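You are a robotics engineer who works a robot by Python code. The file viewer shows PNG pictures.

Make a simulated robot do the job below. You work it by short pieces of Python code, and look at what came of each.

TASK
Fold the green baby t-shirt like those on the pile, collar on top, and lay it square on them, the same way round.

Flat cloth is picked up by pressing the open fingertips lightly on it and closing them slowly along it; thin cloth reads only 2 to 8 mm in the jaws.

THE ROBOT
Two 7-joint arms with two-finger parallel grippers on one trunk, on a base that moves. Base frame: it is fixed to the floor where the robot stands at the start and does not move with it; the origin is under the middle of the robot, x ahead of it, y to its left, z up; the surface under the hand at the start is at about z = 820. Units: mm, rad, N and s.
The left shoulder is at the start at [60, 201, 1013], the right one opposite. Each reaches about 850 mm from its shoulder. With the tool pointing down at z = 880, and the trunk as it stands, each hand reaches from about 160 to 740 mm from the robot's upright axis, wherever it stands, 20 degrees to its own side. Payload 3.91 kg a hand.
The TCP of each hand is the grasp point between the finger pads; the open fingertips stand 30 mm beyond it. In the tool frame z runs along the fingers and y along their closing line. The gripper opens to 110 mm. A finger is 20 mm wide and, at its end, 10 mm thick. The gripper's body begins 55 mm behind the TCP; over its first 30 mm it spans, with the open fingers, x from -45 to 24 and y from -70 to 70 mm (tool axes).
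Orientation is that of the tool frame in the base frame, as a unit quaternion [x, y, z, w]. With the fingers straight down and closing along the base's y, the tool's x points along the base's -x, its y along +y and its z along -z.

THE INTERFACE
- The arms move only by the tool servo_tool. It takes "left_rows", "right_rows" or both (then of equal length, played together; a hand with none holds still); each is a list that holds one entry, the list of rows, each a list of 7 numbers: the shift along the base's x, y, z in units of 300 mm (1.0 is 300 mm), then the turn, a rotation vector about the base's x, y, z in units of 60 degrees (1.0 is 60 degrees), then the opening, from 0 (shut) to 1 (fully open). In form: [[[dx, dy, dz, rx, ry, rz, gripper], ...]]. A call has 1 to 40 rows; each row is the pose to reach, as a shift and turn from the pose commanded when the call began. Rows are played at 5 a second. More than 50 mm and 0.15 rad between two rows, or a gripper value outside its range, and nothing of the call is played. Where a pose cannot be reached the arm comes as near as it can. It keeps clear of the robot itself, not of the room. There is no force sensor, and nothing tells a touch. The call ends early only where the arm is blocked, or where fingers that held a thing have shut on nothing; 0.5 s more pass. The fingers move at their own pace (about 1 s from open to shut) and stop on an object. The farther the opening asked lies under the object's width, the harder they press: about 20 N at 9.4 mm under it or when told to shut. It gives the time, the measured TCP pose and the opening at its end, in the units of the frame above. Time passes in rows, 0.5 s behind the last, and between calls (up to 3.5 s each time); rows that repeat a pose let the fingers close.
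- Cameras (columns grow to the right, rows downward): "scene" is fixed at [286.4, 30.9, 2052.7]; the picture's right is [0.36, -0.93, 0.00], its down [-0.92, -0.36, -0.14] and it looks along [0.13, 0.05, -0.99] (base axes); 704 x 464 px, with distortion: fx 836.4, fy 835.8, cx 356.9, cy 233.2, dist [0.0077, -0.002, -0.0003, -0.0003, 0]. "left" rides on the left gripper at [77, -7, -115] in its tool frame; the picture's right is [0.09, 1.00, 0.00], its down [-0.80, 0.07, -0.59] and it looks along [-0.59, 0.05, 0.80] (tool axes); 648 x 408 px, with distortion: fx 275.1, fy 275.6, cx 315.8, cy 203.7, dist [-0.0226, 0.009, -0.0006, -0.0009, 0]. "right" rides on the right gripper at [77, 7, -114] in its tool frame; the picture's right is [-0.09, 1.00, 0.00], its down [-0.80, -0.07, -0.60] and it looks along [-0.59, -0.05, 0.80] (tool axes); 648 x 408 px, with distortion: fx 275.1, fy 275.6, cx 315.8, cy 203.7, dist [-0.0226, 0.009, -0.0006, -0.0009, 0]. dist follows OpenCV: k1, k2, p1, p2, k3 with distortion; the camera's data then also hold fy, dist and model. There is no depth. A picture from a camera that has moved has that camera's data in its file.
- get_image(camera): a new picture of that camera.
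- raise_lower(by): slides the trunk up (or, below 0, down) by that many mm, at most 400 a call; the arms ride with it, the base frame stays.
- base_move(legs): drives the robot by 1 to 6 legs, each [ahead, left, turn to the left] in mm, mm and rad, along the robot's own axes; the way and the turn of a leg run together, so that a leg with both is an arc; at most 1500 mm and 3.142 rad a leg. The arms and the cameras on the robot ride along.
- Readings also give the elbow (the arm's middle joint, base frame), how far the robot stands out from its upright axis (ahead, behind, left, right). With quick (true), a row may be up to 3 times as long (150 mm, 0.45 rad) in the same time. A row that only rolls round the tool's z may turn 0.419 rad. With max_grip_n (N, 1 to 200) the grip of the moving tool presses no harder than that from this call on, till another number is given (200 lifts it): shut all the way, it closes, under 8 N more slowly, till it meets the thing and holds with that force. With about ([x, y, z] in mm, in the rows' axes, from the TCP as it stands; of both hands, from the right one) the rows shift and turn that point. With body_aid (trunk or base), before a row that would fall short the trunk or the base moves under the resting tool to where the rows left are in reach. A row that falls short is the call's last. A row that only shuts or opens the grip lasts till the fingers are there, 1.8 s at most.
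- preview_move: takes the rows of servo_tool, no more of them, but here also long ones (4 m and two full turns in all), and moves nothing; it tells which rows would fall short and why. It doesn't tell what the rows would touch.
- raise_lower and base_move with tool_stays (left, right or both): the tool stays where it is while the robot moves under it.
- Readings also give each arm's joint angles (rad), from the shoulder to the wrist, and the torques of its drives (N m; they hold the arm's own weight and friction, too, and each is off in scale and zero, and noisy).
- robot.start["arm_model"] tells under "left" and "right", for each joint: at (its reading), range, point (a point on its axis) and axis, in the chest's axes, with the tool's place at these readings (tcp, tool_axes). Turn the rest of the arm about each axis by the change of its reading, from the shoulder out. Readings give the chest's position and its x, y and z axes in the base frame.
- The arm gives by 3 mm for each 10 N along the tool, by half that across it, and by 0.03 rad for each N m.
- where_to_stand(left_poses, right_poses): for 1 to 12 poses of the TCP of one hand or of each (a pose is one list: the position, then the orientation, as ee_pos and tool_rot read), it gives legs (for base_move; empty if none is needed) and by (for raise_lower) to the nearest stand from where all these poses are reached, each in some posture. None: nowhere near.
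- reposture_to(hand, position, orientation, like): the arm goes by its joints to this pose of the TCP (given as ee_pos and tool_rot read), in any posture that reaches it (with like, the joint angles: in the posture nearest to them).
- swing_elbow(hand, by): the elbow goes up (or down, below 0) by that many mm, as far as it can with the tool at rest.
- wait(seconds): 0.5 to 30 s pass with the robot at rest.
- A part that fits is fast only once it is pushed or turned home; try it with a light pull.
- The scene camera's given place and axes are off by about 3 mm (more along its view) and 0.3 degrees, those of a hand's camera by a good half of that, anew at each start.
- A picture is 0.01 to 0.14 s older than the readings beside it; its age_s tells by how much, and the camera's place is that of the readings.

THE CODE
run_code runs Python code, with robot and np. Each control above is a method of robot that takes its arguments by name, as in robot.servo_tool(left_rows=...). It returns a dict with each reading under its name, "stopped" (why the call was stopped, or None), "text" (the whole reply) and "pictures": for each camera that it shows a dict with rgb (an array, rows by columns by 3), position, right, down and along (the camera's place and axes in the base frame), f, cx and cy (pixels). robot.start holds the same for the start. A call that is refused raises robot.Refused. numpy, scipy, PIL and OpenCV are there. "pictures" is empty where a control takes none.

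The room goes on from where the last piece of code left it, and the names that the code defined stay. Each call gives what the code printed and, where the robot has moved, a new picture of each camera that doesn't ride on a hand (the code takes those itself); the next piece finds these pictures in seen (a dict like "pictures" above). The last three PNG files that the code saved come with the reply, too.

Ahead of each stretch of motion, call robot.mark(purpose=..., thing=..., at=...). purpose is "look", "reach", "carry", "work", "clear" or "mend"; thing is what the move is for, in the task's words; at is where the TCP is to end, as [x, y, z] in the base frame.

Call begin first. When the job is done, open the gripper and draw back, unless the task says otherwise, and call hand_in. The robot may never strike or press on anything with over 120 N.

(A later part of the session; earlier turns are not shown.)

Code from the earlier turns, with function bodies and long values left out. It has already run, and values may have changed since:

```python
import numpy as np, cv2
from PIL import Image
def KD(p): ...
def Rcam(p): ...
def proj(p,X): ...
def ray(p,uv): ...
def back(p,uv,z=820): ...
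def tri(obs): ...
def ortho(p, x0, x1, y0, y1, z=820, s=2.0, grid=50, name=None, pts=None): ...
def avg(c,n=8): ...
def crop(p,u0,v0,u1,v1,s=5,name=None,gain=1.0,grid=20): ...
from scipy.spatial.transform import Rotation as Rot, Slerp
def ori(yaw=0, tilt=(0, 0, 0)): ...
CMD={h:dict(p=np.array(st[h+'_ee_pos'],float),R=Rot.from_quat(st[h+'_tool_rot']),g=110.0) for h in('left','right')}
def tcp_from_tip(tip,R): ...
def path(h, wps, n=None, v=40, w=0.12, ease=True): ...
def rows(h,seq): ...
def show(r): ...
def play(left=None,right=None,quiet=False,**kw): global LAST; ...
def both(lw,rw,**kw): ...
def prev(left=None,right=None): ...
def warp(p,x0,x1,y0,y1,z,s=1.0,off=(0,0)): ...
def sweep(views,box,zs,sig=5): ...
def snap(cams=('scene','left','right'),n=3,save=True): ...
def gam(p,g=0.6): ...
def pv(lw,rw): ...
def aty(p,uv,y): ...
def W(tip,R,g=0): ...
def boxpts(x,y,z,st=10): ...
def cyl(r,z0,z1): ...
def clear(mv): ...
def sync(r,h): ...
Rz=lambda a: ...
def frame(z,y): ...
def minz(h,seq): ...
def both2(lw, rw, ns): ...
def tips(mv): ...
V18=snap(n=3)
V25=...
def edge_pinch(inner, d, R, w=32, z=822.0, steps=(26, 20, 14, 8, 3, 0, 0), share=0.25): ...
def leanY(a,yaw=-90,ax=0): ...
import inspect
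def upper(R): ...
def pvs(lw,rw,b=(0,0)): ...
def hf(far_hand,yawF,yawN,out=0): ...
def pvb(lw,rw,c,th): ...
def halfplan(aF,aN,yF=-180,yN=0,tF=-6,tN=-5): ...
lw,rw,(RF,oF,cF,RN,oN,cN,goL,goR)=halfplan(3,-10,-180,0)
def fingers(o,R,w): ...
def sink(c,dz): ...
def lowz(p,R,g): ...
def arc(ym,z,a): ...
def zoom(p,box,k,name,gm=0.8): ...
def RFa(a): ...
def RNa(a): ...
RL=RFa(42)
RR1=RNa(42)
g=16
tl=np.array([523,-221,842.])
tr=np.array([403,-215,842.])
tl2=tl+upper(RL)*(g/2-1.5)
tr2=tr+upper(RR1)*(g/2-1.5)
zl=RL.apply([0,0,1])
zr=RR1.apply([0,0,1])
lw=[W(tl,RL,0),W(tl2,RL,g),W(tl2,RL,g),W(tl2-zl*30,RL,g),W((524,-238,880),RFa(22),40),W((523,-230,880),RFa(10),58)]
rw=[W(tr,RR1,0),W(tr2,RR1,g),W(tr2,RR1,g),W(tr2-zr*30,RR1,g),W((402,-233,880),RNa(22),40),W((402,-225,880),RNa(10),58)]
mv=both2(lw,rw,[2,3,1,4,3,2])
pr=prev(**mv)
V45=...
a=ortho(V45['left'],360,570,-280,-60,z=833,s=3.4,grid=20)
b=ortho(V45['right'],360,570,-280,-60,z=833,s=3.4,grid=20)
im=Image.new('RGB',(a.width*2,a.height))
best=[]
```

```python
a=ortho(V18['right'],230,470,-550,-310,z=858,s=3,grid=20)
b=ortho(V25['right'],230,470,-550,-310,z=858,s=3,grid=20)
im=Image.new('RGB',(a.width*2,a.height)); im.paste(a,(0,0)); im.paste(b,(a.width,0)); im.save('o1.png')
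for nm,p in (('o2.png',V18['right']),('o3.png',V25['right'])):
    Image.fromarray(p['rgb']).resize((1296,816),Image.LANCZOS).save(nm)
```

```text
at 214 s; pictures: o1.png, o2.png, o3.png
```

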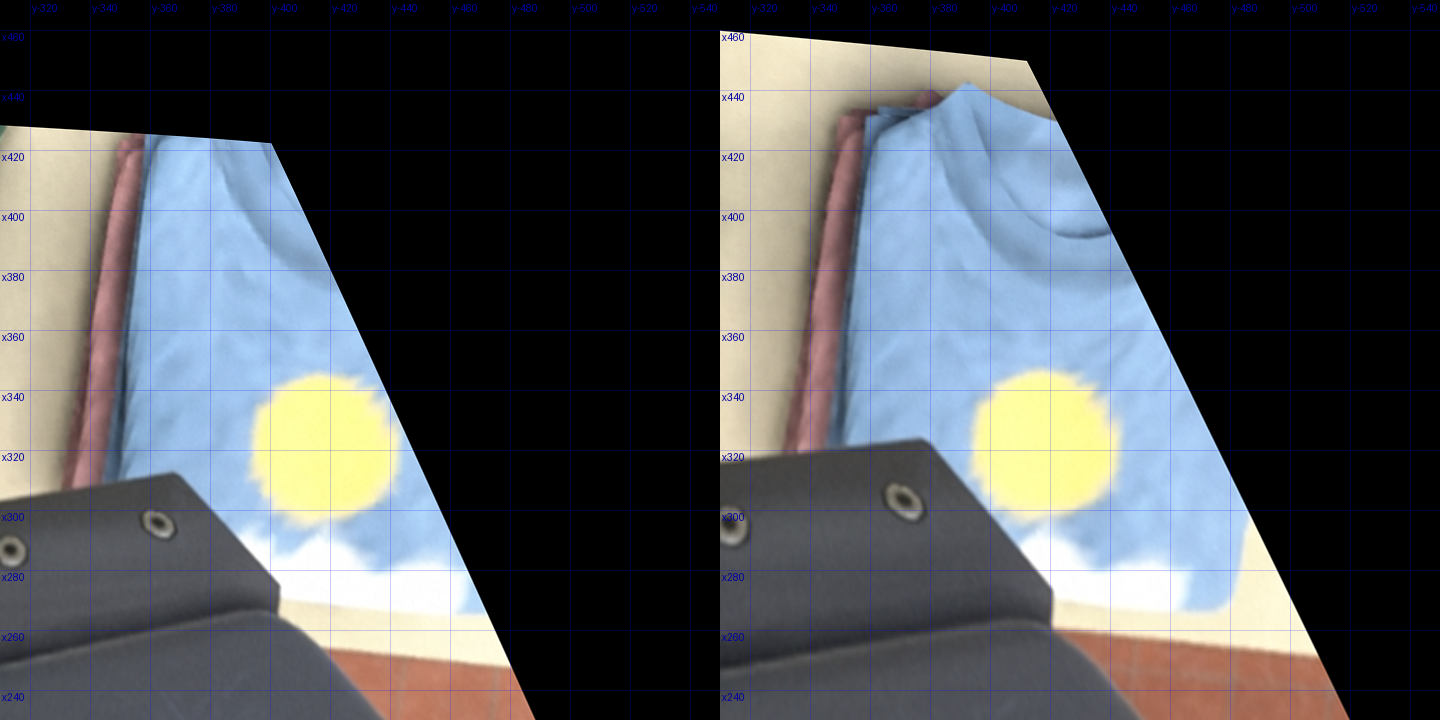

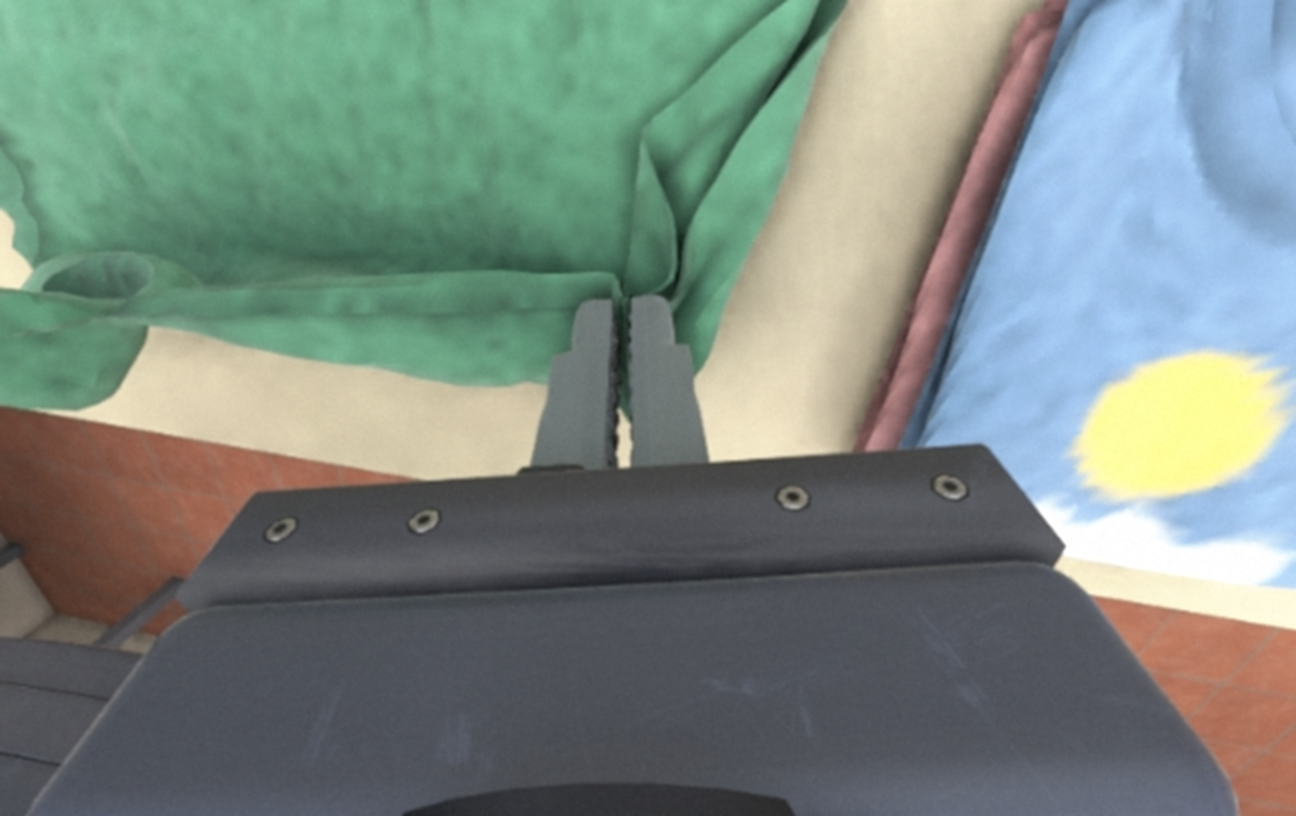

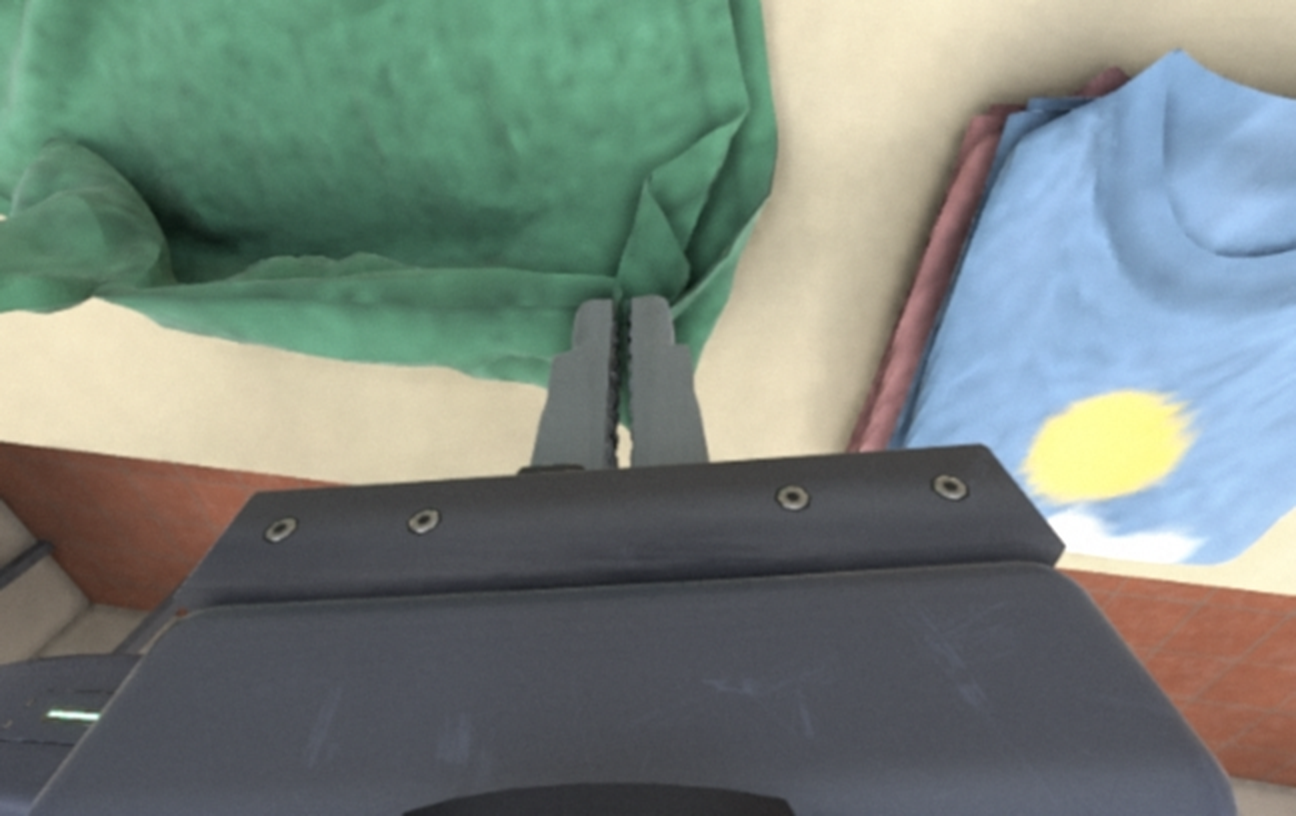

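```python
aF,aN=4,-5
def Rc(yaw,side,a): return Rot.from_euler('x',a,degrees=True)*ori(yaw,(0,side,0))
def stack_pinch(x,yin,yaw,side,w=46,zin=831.0,steps=(41,36,31,26,21,16,11,5,0,0),share=0.06,gmin=13):
    zlow=819.9+0.17*abs(side)
    def pose(g):
        ge=max(g,gmin); a=min(27,np.degrees(np.arcsin((zin-zlow)/(ge+6))))
        R=Rc(yaw,side,a); y=-upper(R)      # toward the outer, lower finger
        p=np.array([x,yin-share*(w-ge),zlow+(ge+6)*np.sin(np.radians(a))])+y*ge/2
        return p,R,a
    o=pose(w); return W(o[0],o[1],w),[W(*pose(g)[:2],g) for g in steps],pose(0)
oF,cF,eF=stack_pinch(523,-208,-180,aF); oN,cN,eN=stack_pinch(400,-205,0,aN)
print(eF[0],eF[2],eN[0],eN[2])
up=lambda w,d:(w[0]+np.array([0,0,d]),w[1],w[2])
mv=both2([up(oF,22),oF],[up(oN,22),oN],[2,4])
mv['left']+=cF; mv['right']+=cN
print(clear(mv)); print([round(float(lowz(*w)),1) for w in mv['left']]); print(minz('right',mv['right']))
prev(**mv)
ROT=82.8
def Tp(p): return np.r_[(Rot.from_euler('z',ROT,degrees=True).apply(np.r_[np.array(p[:2])-[462.5,-85],0]))[:2]+[266,-411],p[2]]
gF=eF[0].copy(); gN=eN[0].copy(); gm=(gF+gN)/2
print('final grip mid',Tp(gm),Tp(gF),Tp(gN))
def pair(mid,rot,a,g=0):
    Q=Rot.from_euler('z',rot,degrees=True); mid=np.array(mid,float)
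    return W(mid+Q.apply(gF-gm),Q*Rc(-180,aF,a),g),W(mid+Q.apply(gN-gm),Q*Rc(0,aN,a),g)
fm=Tp(gm); ax=np.array([np.cos(np.radians(ROT-90)),np.sin(np.radians(ROT-90)),0])
C=[pair(gm,0,27),pair(gm+[0,8,50],0,27),pair((455,-190,970),8,25),pair((400,-290,1015),45,25),pair(np.r_[(fm-ax*80)[:2],1005],ROT,28),pair(np.r_[(fm-ax*40)[:2],945],ROT,34),pair(np.r_[fm[:2],875],ROT,40)]
pv([c[0] for c in C],[c[1] for c in C])
```

```text
[ 523.         -215.77154241  826.25488125] 27 [ 400.         -212.77154241  826.42488125] 27
[38, 32, 32, 32, 32, 32, 32, 32, 32, 32, 32, 32, 32, 32, 32, 32]
[854.2, 841.1, 832.8, 825.8, 820.9, 819.1, 819.0, 818.9, 818.8, 818.6, 818.4, 818.1, 818.6, 820.0, 821.1, 821.1]
868
every row is in reach
final grip mid [ 394.12686445 -428.19413512  826.33988125] [ 403.32303037 -367.36708084  826.25488125] [ 384.93069853 -489.0211894   826.42488125]
every row is in reach
at 214 s; pictures: scene
```

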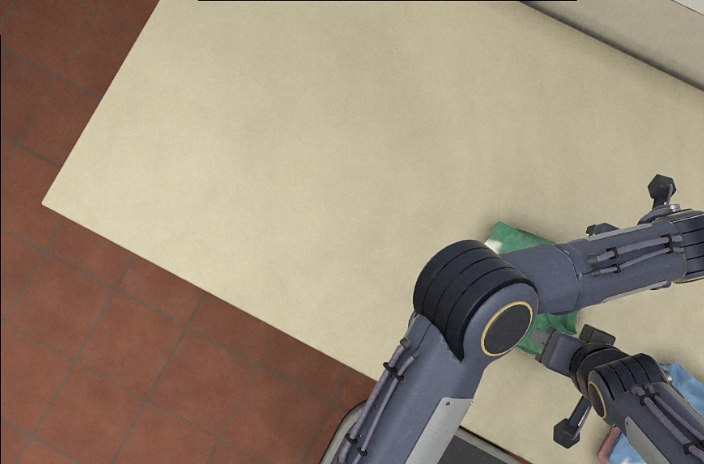

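```python
robot.mark(purpose='reach',thing='open-end corners of the folded green t-shirt',at=list(map(float,cF[-1][0])))
play(**mv)
V46=snap()
ortho(V46['scene'],340,600,-290,-30,z=840,s=3.5,grid=20,name='o.png')
```

```text
left [524.8, -231.5, 855.3] err [-0.3 -2.1  2.4] rot err 0.004 w 8.5 elbow [374.0, -125.0, 1215.0]
   q [-0.274, 1.408, 0.209, 1.007, -0.913, 1.393, -2.143] tq [-5.05, -25.06, 2.06, -3.41, -0.36, 0.02, -0.15]
right [396.5, -227.6, 853.8] err [-0.9 -1.3  0.7] rot err 0.01 w 8.9 elbow [308.0, -477.0, 1298.0]
   q [-0.126, 1.073, 0.19, 1.871, -0.304, 0.147, 0.419] tq [-5.34, -13.37, 3.01, -0.87, 0.01, -0.12, 0.0]
t 222.9 stopped None chest [-17.3, -217.6, 1133.1]
at 224 s; pictures: scene, left.png, right.png, o.png
```

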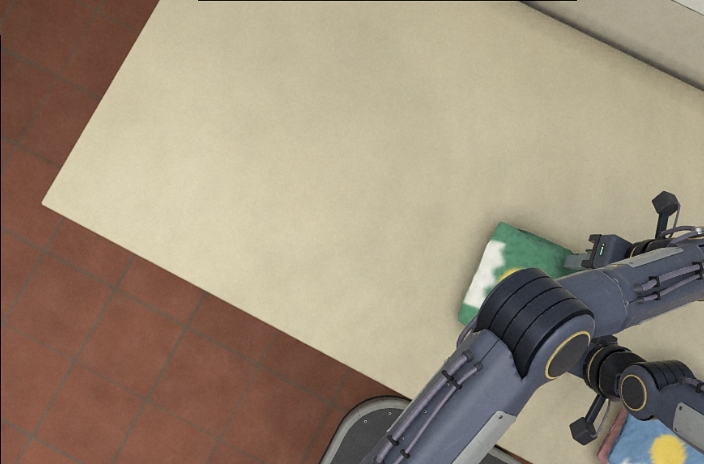

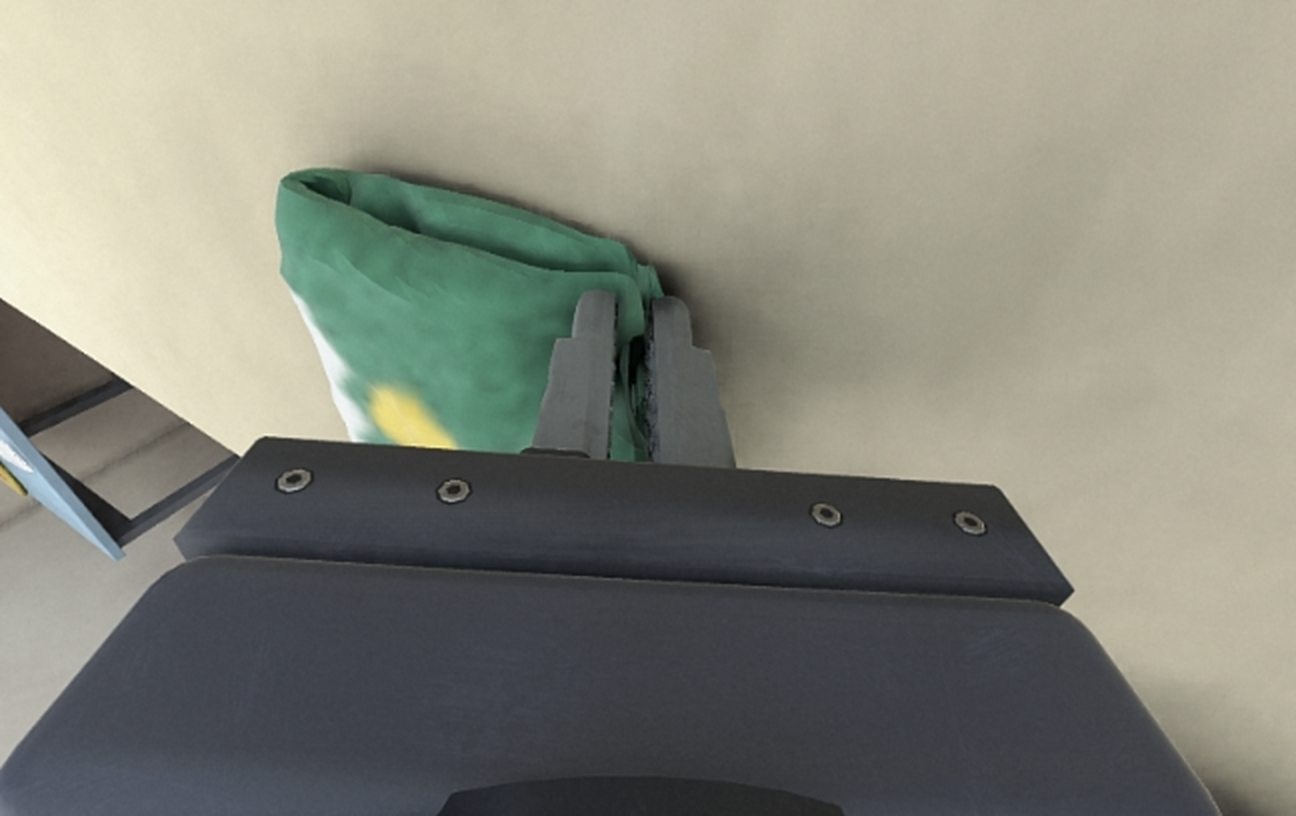

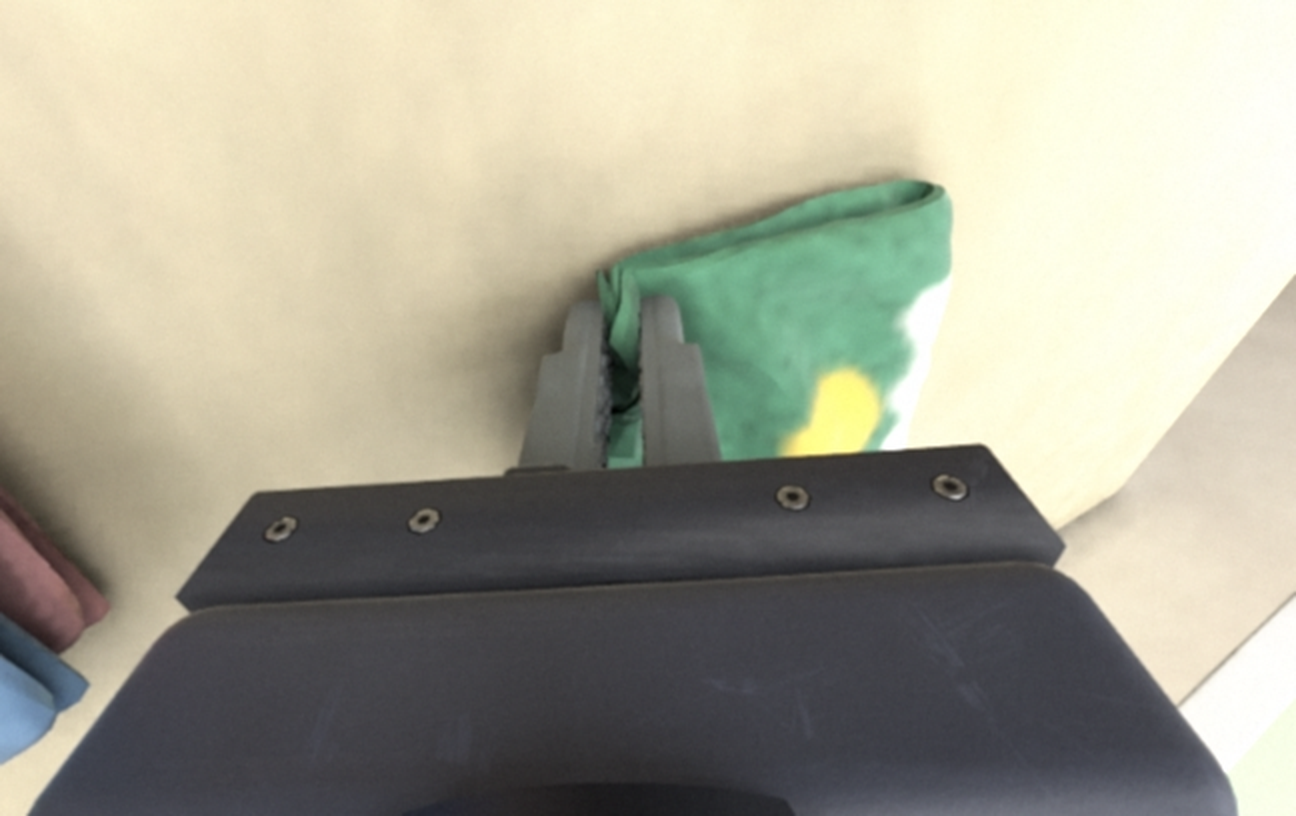

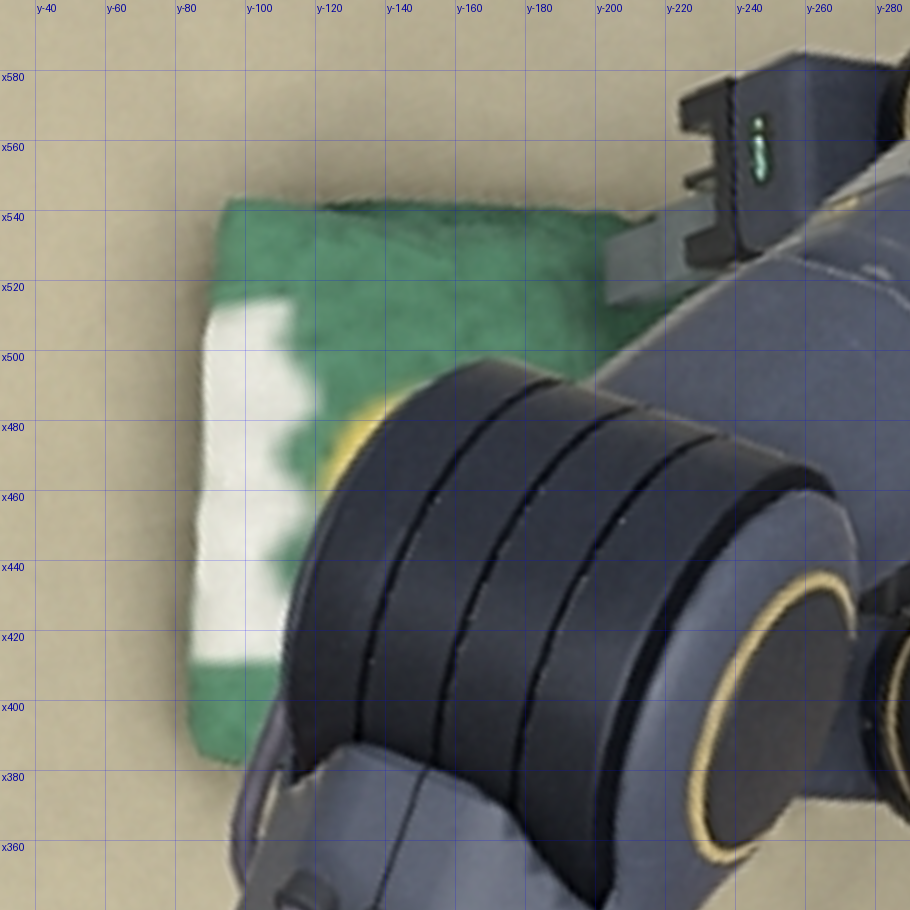

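```python
zoom(V46['left'],(270,105,370,240),7,'o2.png',0.6); zoom(V46['right'],(265,105,365,240),7,'o3.png',0.6)
a=Image.open('o2.png'); b=Image.open('o3.png'); im=Image.new('RGB',(a.width*2,a.height)); im.paste(a,(0,0)); im.paste(b,(a.width,0)); im.save('o1.png')
C=[pair(gm+[0,2,18],0,27),pair(gm+[0,10,55],0,26)]
mv=both2([c[0] for c in C],[c[1] for c in C],[3,3])
pr=prev(**mv)
if 'every row' in pr['text']:
    robot.mark(purpose='carry',thing='folded green t-shirt',at=list(map(float,pair(np.r_[fm[:2],875],ROT,40)[0][0])))
    play(**mv)
    V47=snap()
```

```text
every row is in reach
left [525.1, -220.5, 909.4] err [ 0.  -1.6  1.2] rot err 0.007 w 7.0 elbow [367.0, -105.0, 1256.0]
   q [-0.269, 1.274, 0.23, 1.087, -0.883, 1.436, -2.171] tq [-5.82, -26.94, 2.61, -4.46, -0.53, 0.51, -0.18]
right [396.5, -216.7, 909.0] err [-0.9 -0.8  0.7] rot err 0.006 w 8.1 elbow [279.0, -469.0, 1342.0]
   q [-0.211, 0.932, 0.199, 1.899, -0.257, 0.251, 0.476] tq [-4.67, -13.67, 3.64, -2.38, 0.1, -0.21, -0.06]
t 225.3 stopped None chest [-16.9, -217.3, 1133.0]
at 226 s; pictures: scene, o1.png, left.png, right.png
```

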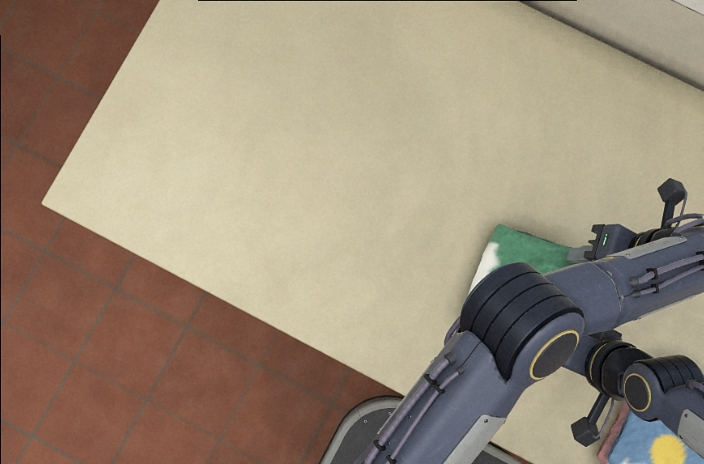

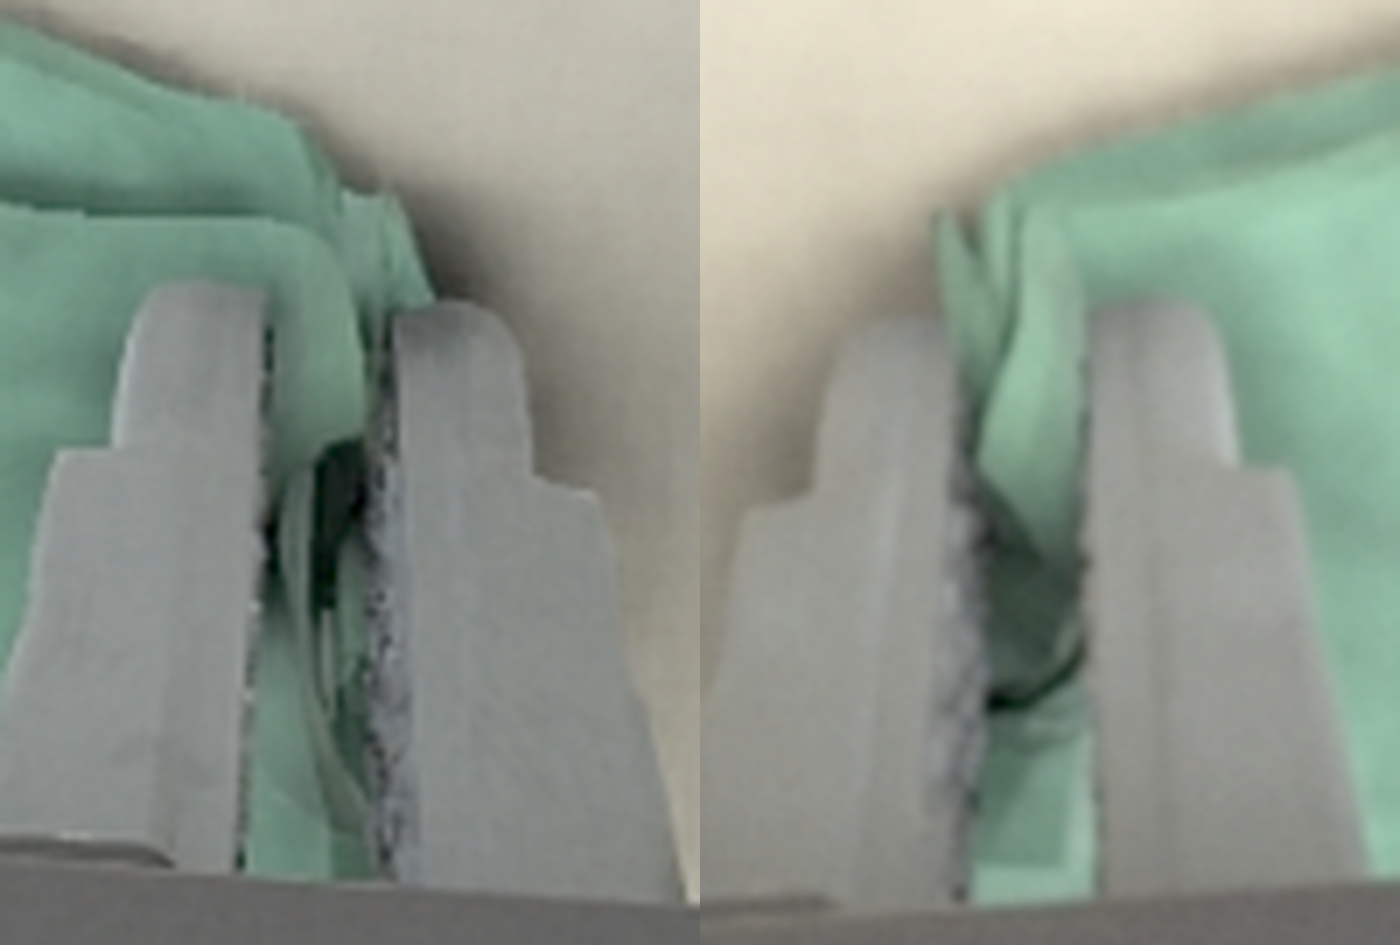

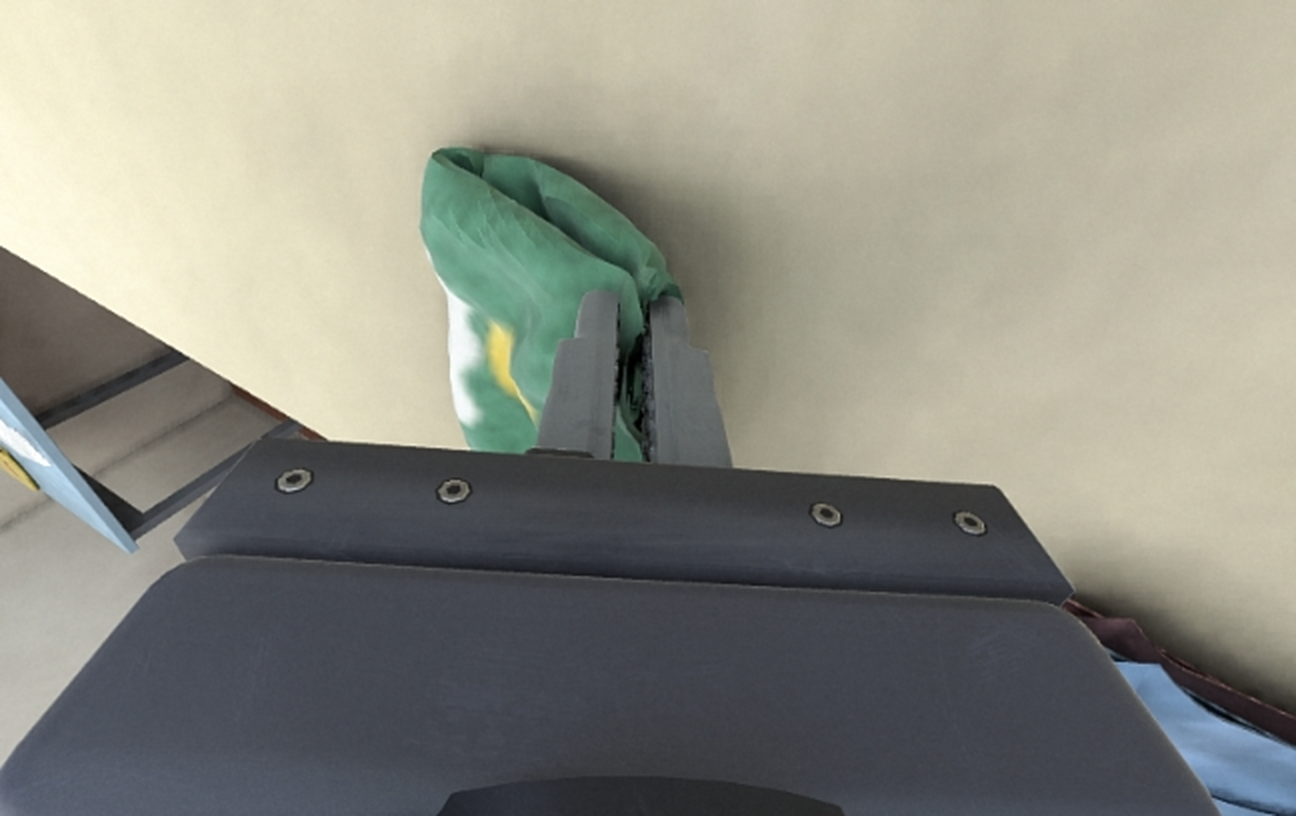

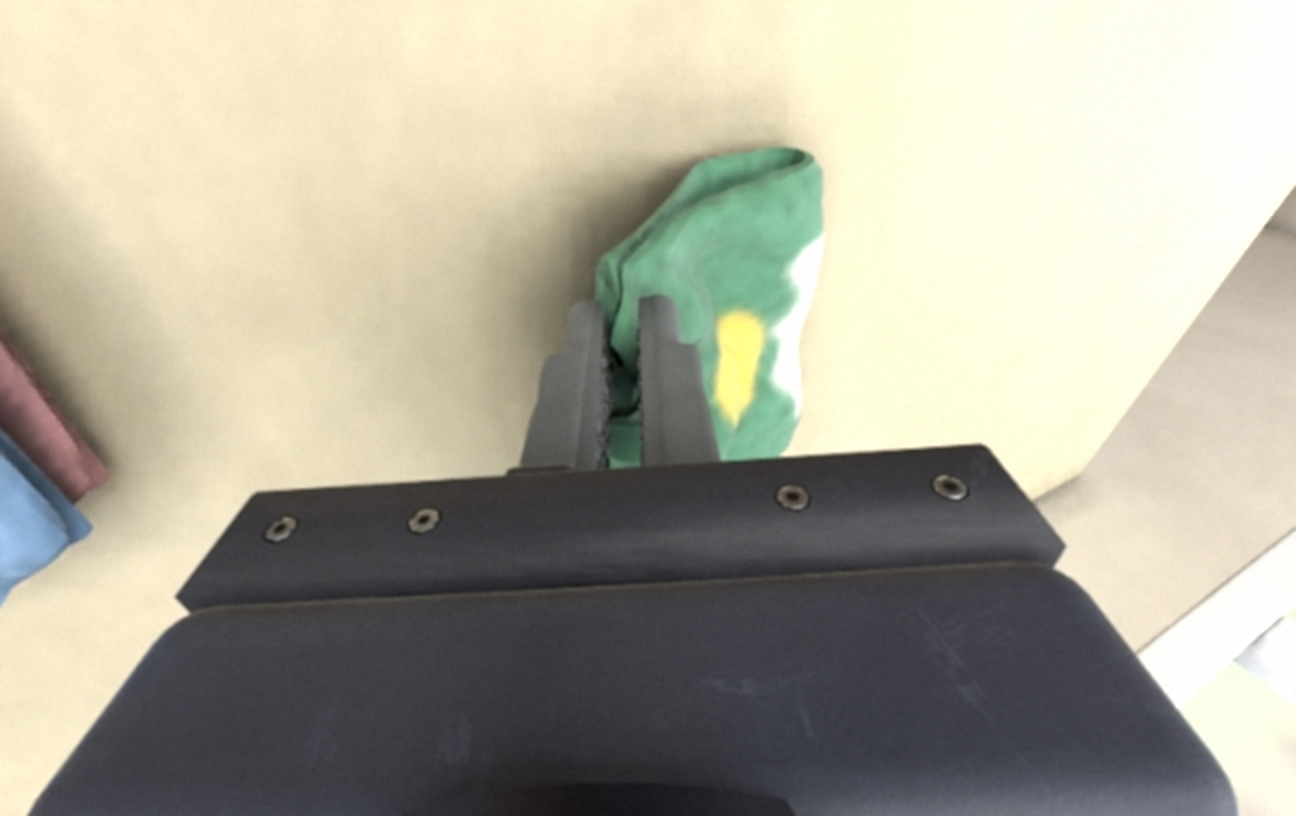

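```python
V48=snap(('left','right'),n=5,save=False)
zoom(V48['left'],(260,95,370,235),7,'o2.png',0.6); zoom(V48['right'],(265,95,375,235),7,'o3.png',0.6)
a=Image.open('o2.png'); b=Image.open('o3.png'); im=Image.new('RGB',(a.width*2,a.height)); im.paste(a,(0,0)); im.paste(b,(a.width,0)); im.save('o1.png')
import os; os.remove('o2.png'); os.remove('o3.png')
```

```text
at 226 s; pictures: o1.png
```

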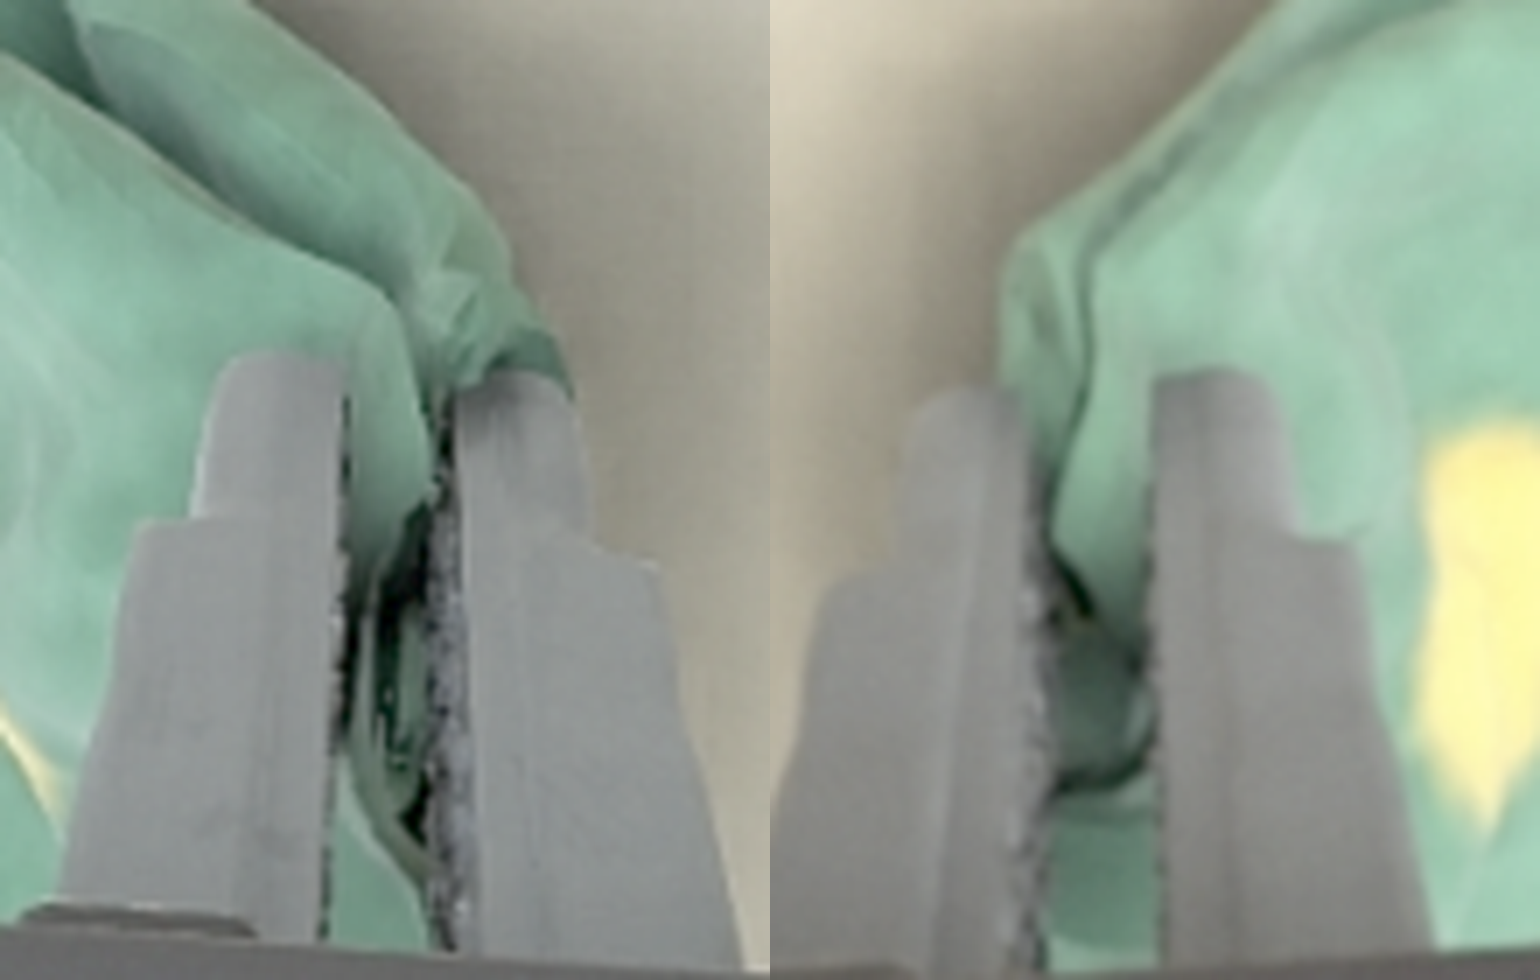

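```python
C=[pair((459,-192,930),1,24),pair((452,-200,972),8,22),pair((438,-228,1000),22,22)]
mv=both2([c[0] for c in C],[c[1] for c in C],[4,4,4])
print(tips(mv))
pr=prev(**mv)
if 'every row' in pr['text']:
    play(**mv)
    V49=snap()
```

```text
[123, 123, 123, 123, 123, 122, 122, 123, 122, 122, 122, 123]
every row is in reach
left [501.5, -217.6, 1028.9] err [-0.2 -1.6  1.2] rot err 0.006 w 7.0 elbow [338.0, -69.0, 1324.0]
   q [-0.276, 1.031, 0.272, 1.121, -0.66, 1.613, -1.927] tq [-5.54, -25.19, 2.75, -5.08, -0.36, 0.48, -0.17]
right [381.4, -262.5, 1028.0] err [-0.8 -1.5  0.2] rot err 0.006 w 8.1 elbow [210.0, -527.0, 1391.0]
   q [-0.059, 0.646, 0.428, 1.85, -0.255, 0.785, 0.148] tq [-5.18, -12.16, 3.12, -3.77, 0.25, -0.04, 0.0]
t 228.5 stopped None chest [-17.1, -217.5, 1133.2]
at 229 s; pictures: scene, left.png, right.png
```

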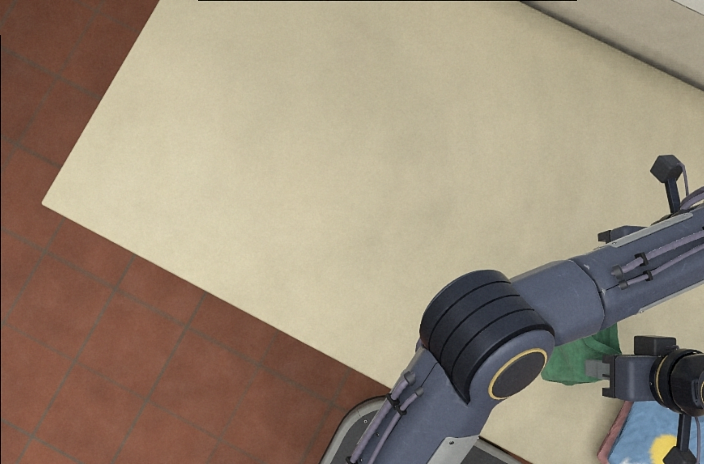

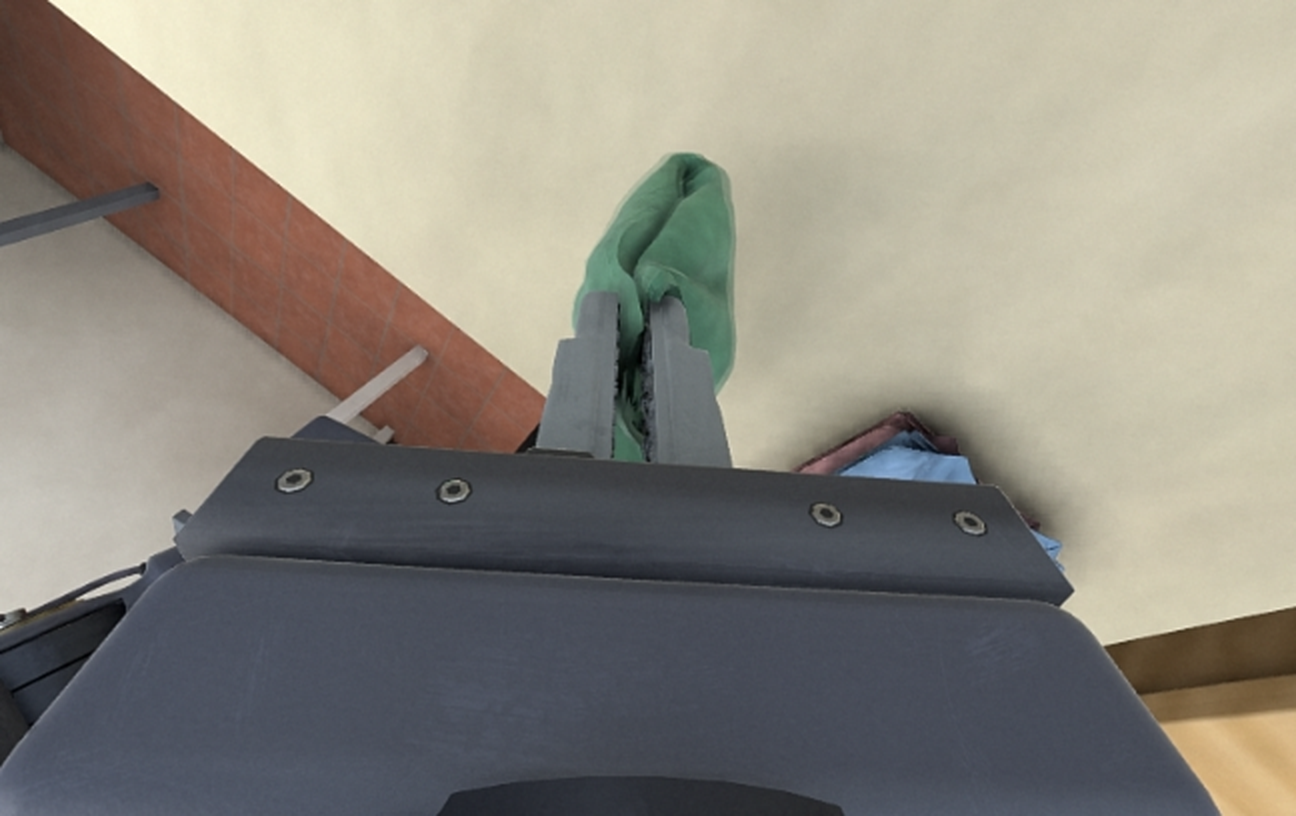

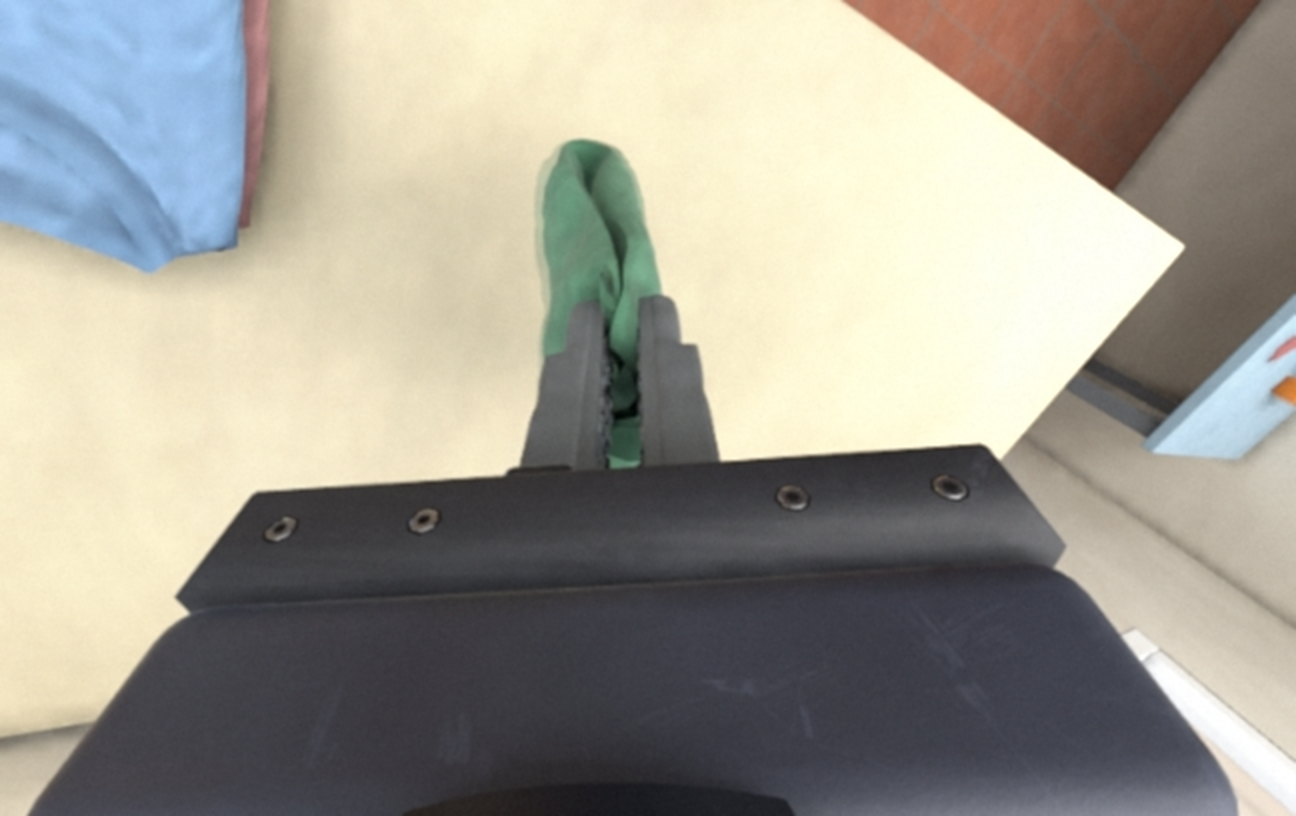

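```python
V50=snap(n=2)
for h in CMD: print(h,np.round(CMD[h]['p']+CMD[h]['R'].apply([0,0,30]),1))
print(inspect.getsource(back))
def ray(p,uv):
    a=np.ravel(back(p,np.array([uv],float),z=820)); a=np.r_[a[:2],820]; o=np.array(p['position'],float); d=a-o; return o,d/np.linalg.norm(d)
Q=Rot.from_euler('z',22,degrees=True); mid=np.array([438,-228,1000.])
for c,uv,off in (('left',(343.5,78),80),('right',(293,71),-80)):
    o,d=ray(V49[c],uv); o2=Q.inv().apply(o-mid); d2=Q.inv().apply(d)
    for of in (off*0.93,off):
        t=(of-o2[0])/d2[0]; print(c,np.round(o2+t*d2,1))
```

```text
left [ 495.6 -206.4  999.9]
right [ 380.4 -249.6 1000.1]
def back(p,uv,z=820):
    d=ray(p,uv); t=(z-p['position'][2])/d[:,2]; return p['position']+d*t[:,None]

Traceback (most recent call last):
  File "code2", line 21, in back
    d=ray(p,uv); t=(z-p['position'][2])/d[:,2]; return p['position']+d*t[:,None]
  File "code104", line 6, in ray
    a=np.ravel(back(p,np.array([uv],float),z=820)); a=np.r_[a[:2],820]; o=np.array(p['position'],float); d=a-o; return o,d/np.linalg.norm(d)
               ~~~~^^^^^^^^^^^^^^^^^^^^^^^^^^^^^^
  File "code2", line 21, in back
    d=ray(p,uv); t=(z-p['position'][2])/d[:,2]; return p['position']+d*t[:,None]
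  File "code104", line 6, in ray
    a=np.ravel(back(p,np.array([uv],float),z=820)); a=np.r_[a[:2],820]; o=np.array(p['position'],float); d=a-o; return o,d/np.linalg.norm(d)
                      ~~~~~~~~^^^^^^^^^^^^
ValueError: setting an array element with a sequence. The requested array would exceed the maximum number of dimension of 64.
at 230 s; pictures: left.png, right.png
```

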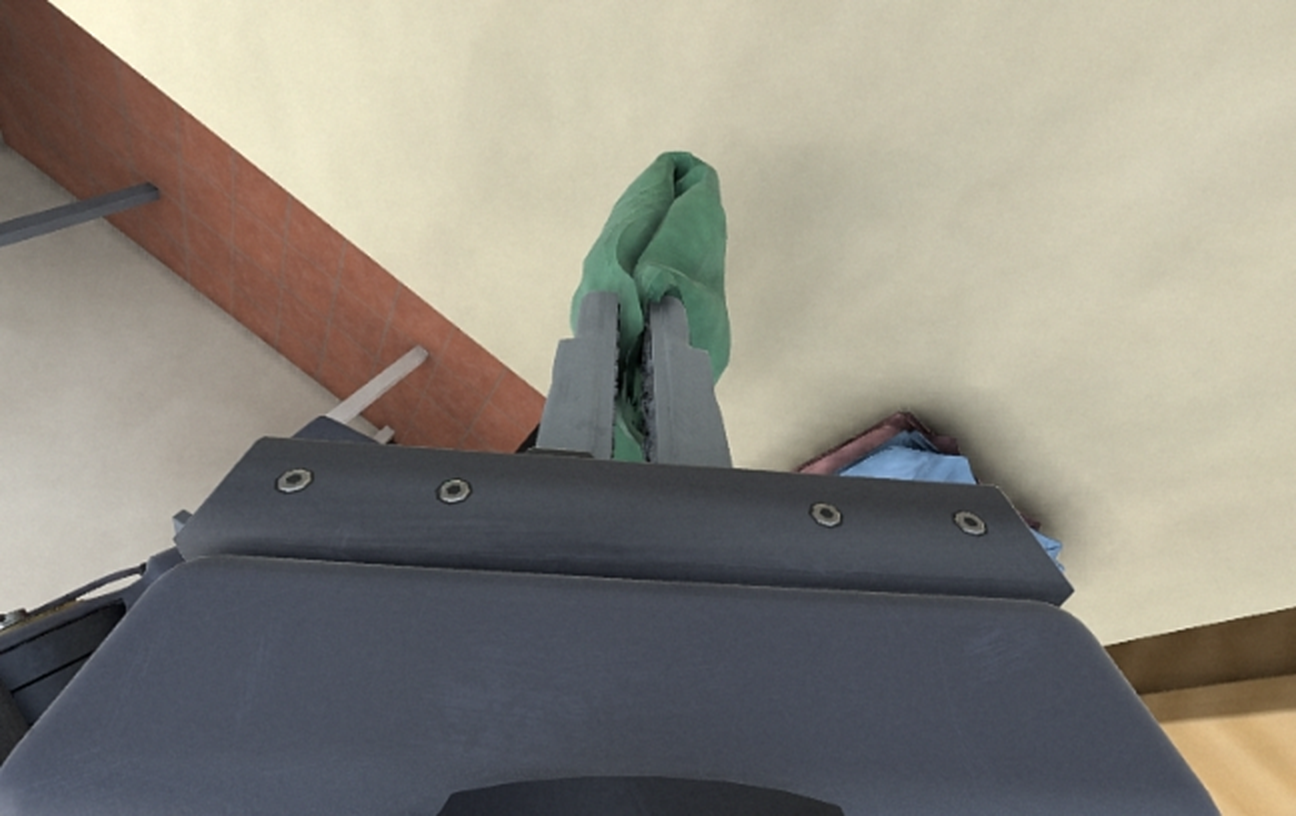

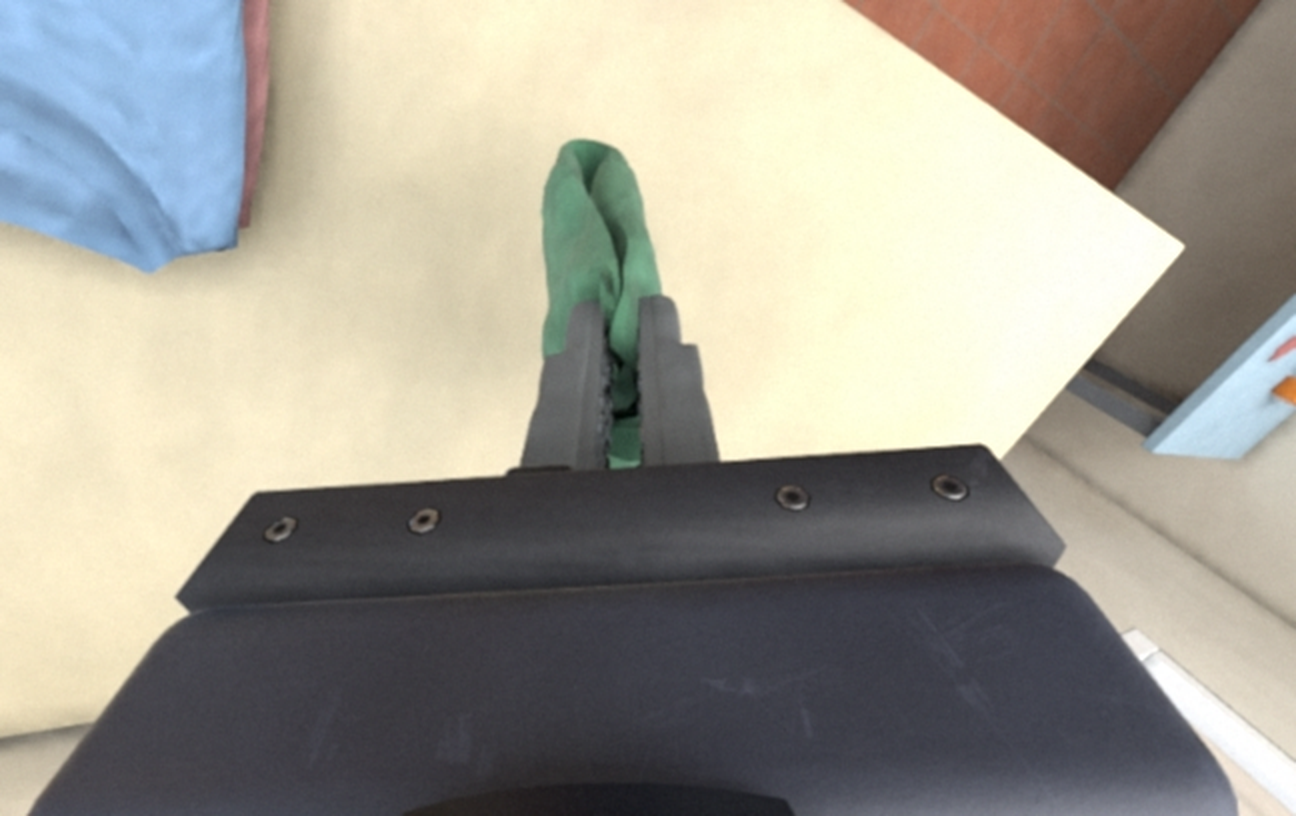

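```python
import linecache
src=''.join(linecache.getlines('code2')); i=src.find('def ray'); j=src.find('\ndef ',i+5); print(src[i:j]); exec(src[i:j])
Q=Rot.from_euler('z',22,degrees=True); mid=np.array([438,-228,1000.])
for c,uv,off in (('left',(339.5,77),80),('right',(293,71),-80)):
    d=ray(V50[c],np.array([uv],float))[0]; o=np.array(V50[c]['position'],float); o2=Q.inv().apply(o-mid); d2=Q.inv().apply(d)
    for of in (off*0.93,off):
        t=(of-o2[0])/d2[0]; print(c,np.round(o2+t*d2,1))
```

```text
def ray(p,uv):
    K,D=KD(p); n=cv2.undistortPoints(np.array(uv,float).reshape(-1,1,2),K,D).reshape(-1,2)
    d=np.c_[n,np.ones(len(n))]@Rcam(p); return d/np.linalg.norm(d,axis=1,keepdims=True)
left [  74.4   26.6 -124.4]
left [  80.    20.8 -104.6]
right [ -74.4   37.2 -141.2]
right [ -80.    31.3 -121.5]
at 230 s; pictures: none, as the robot has not moved
```

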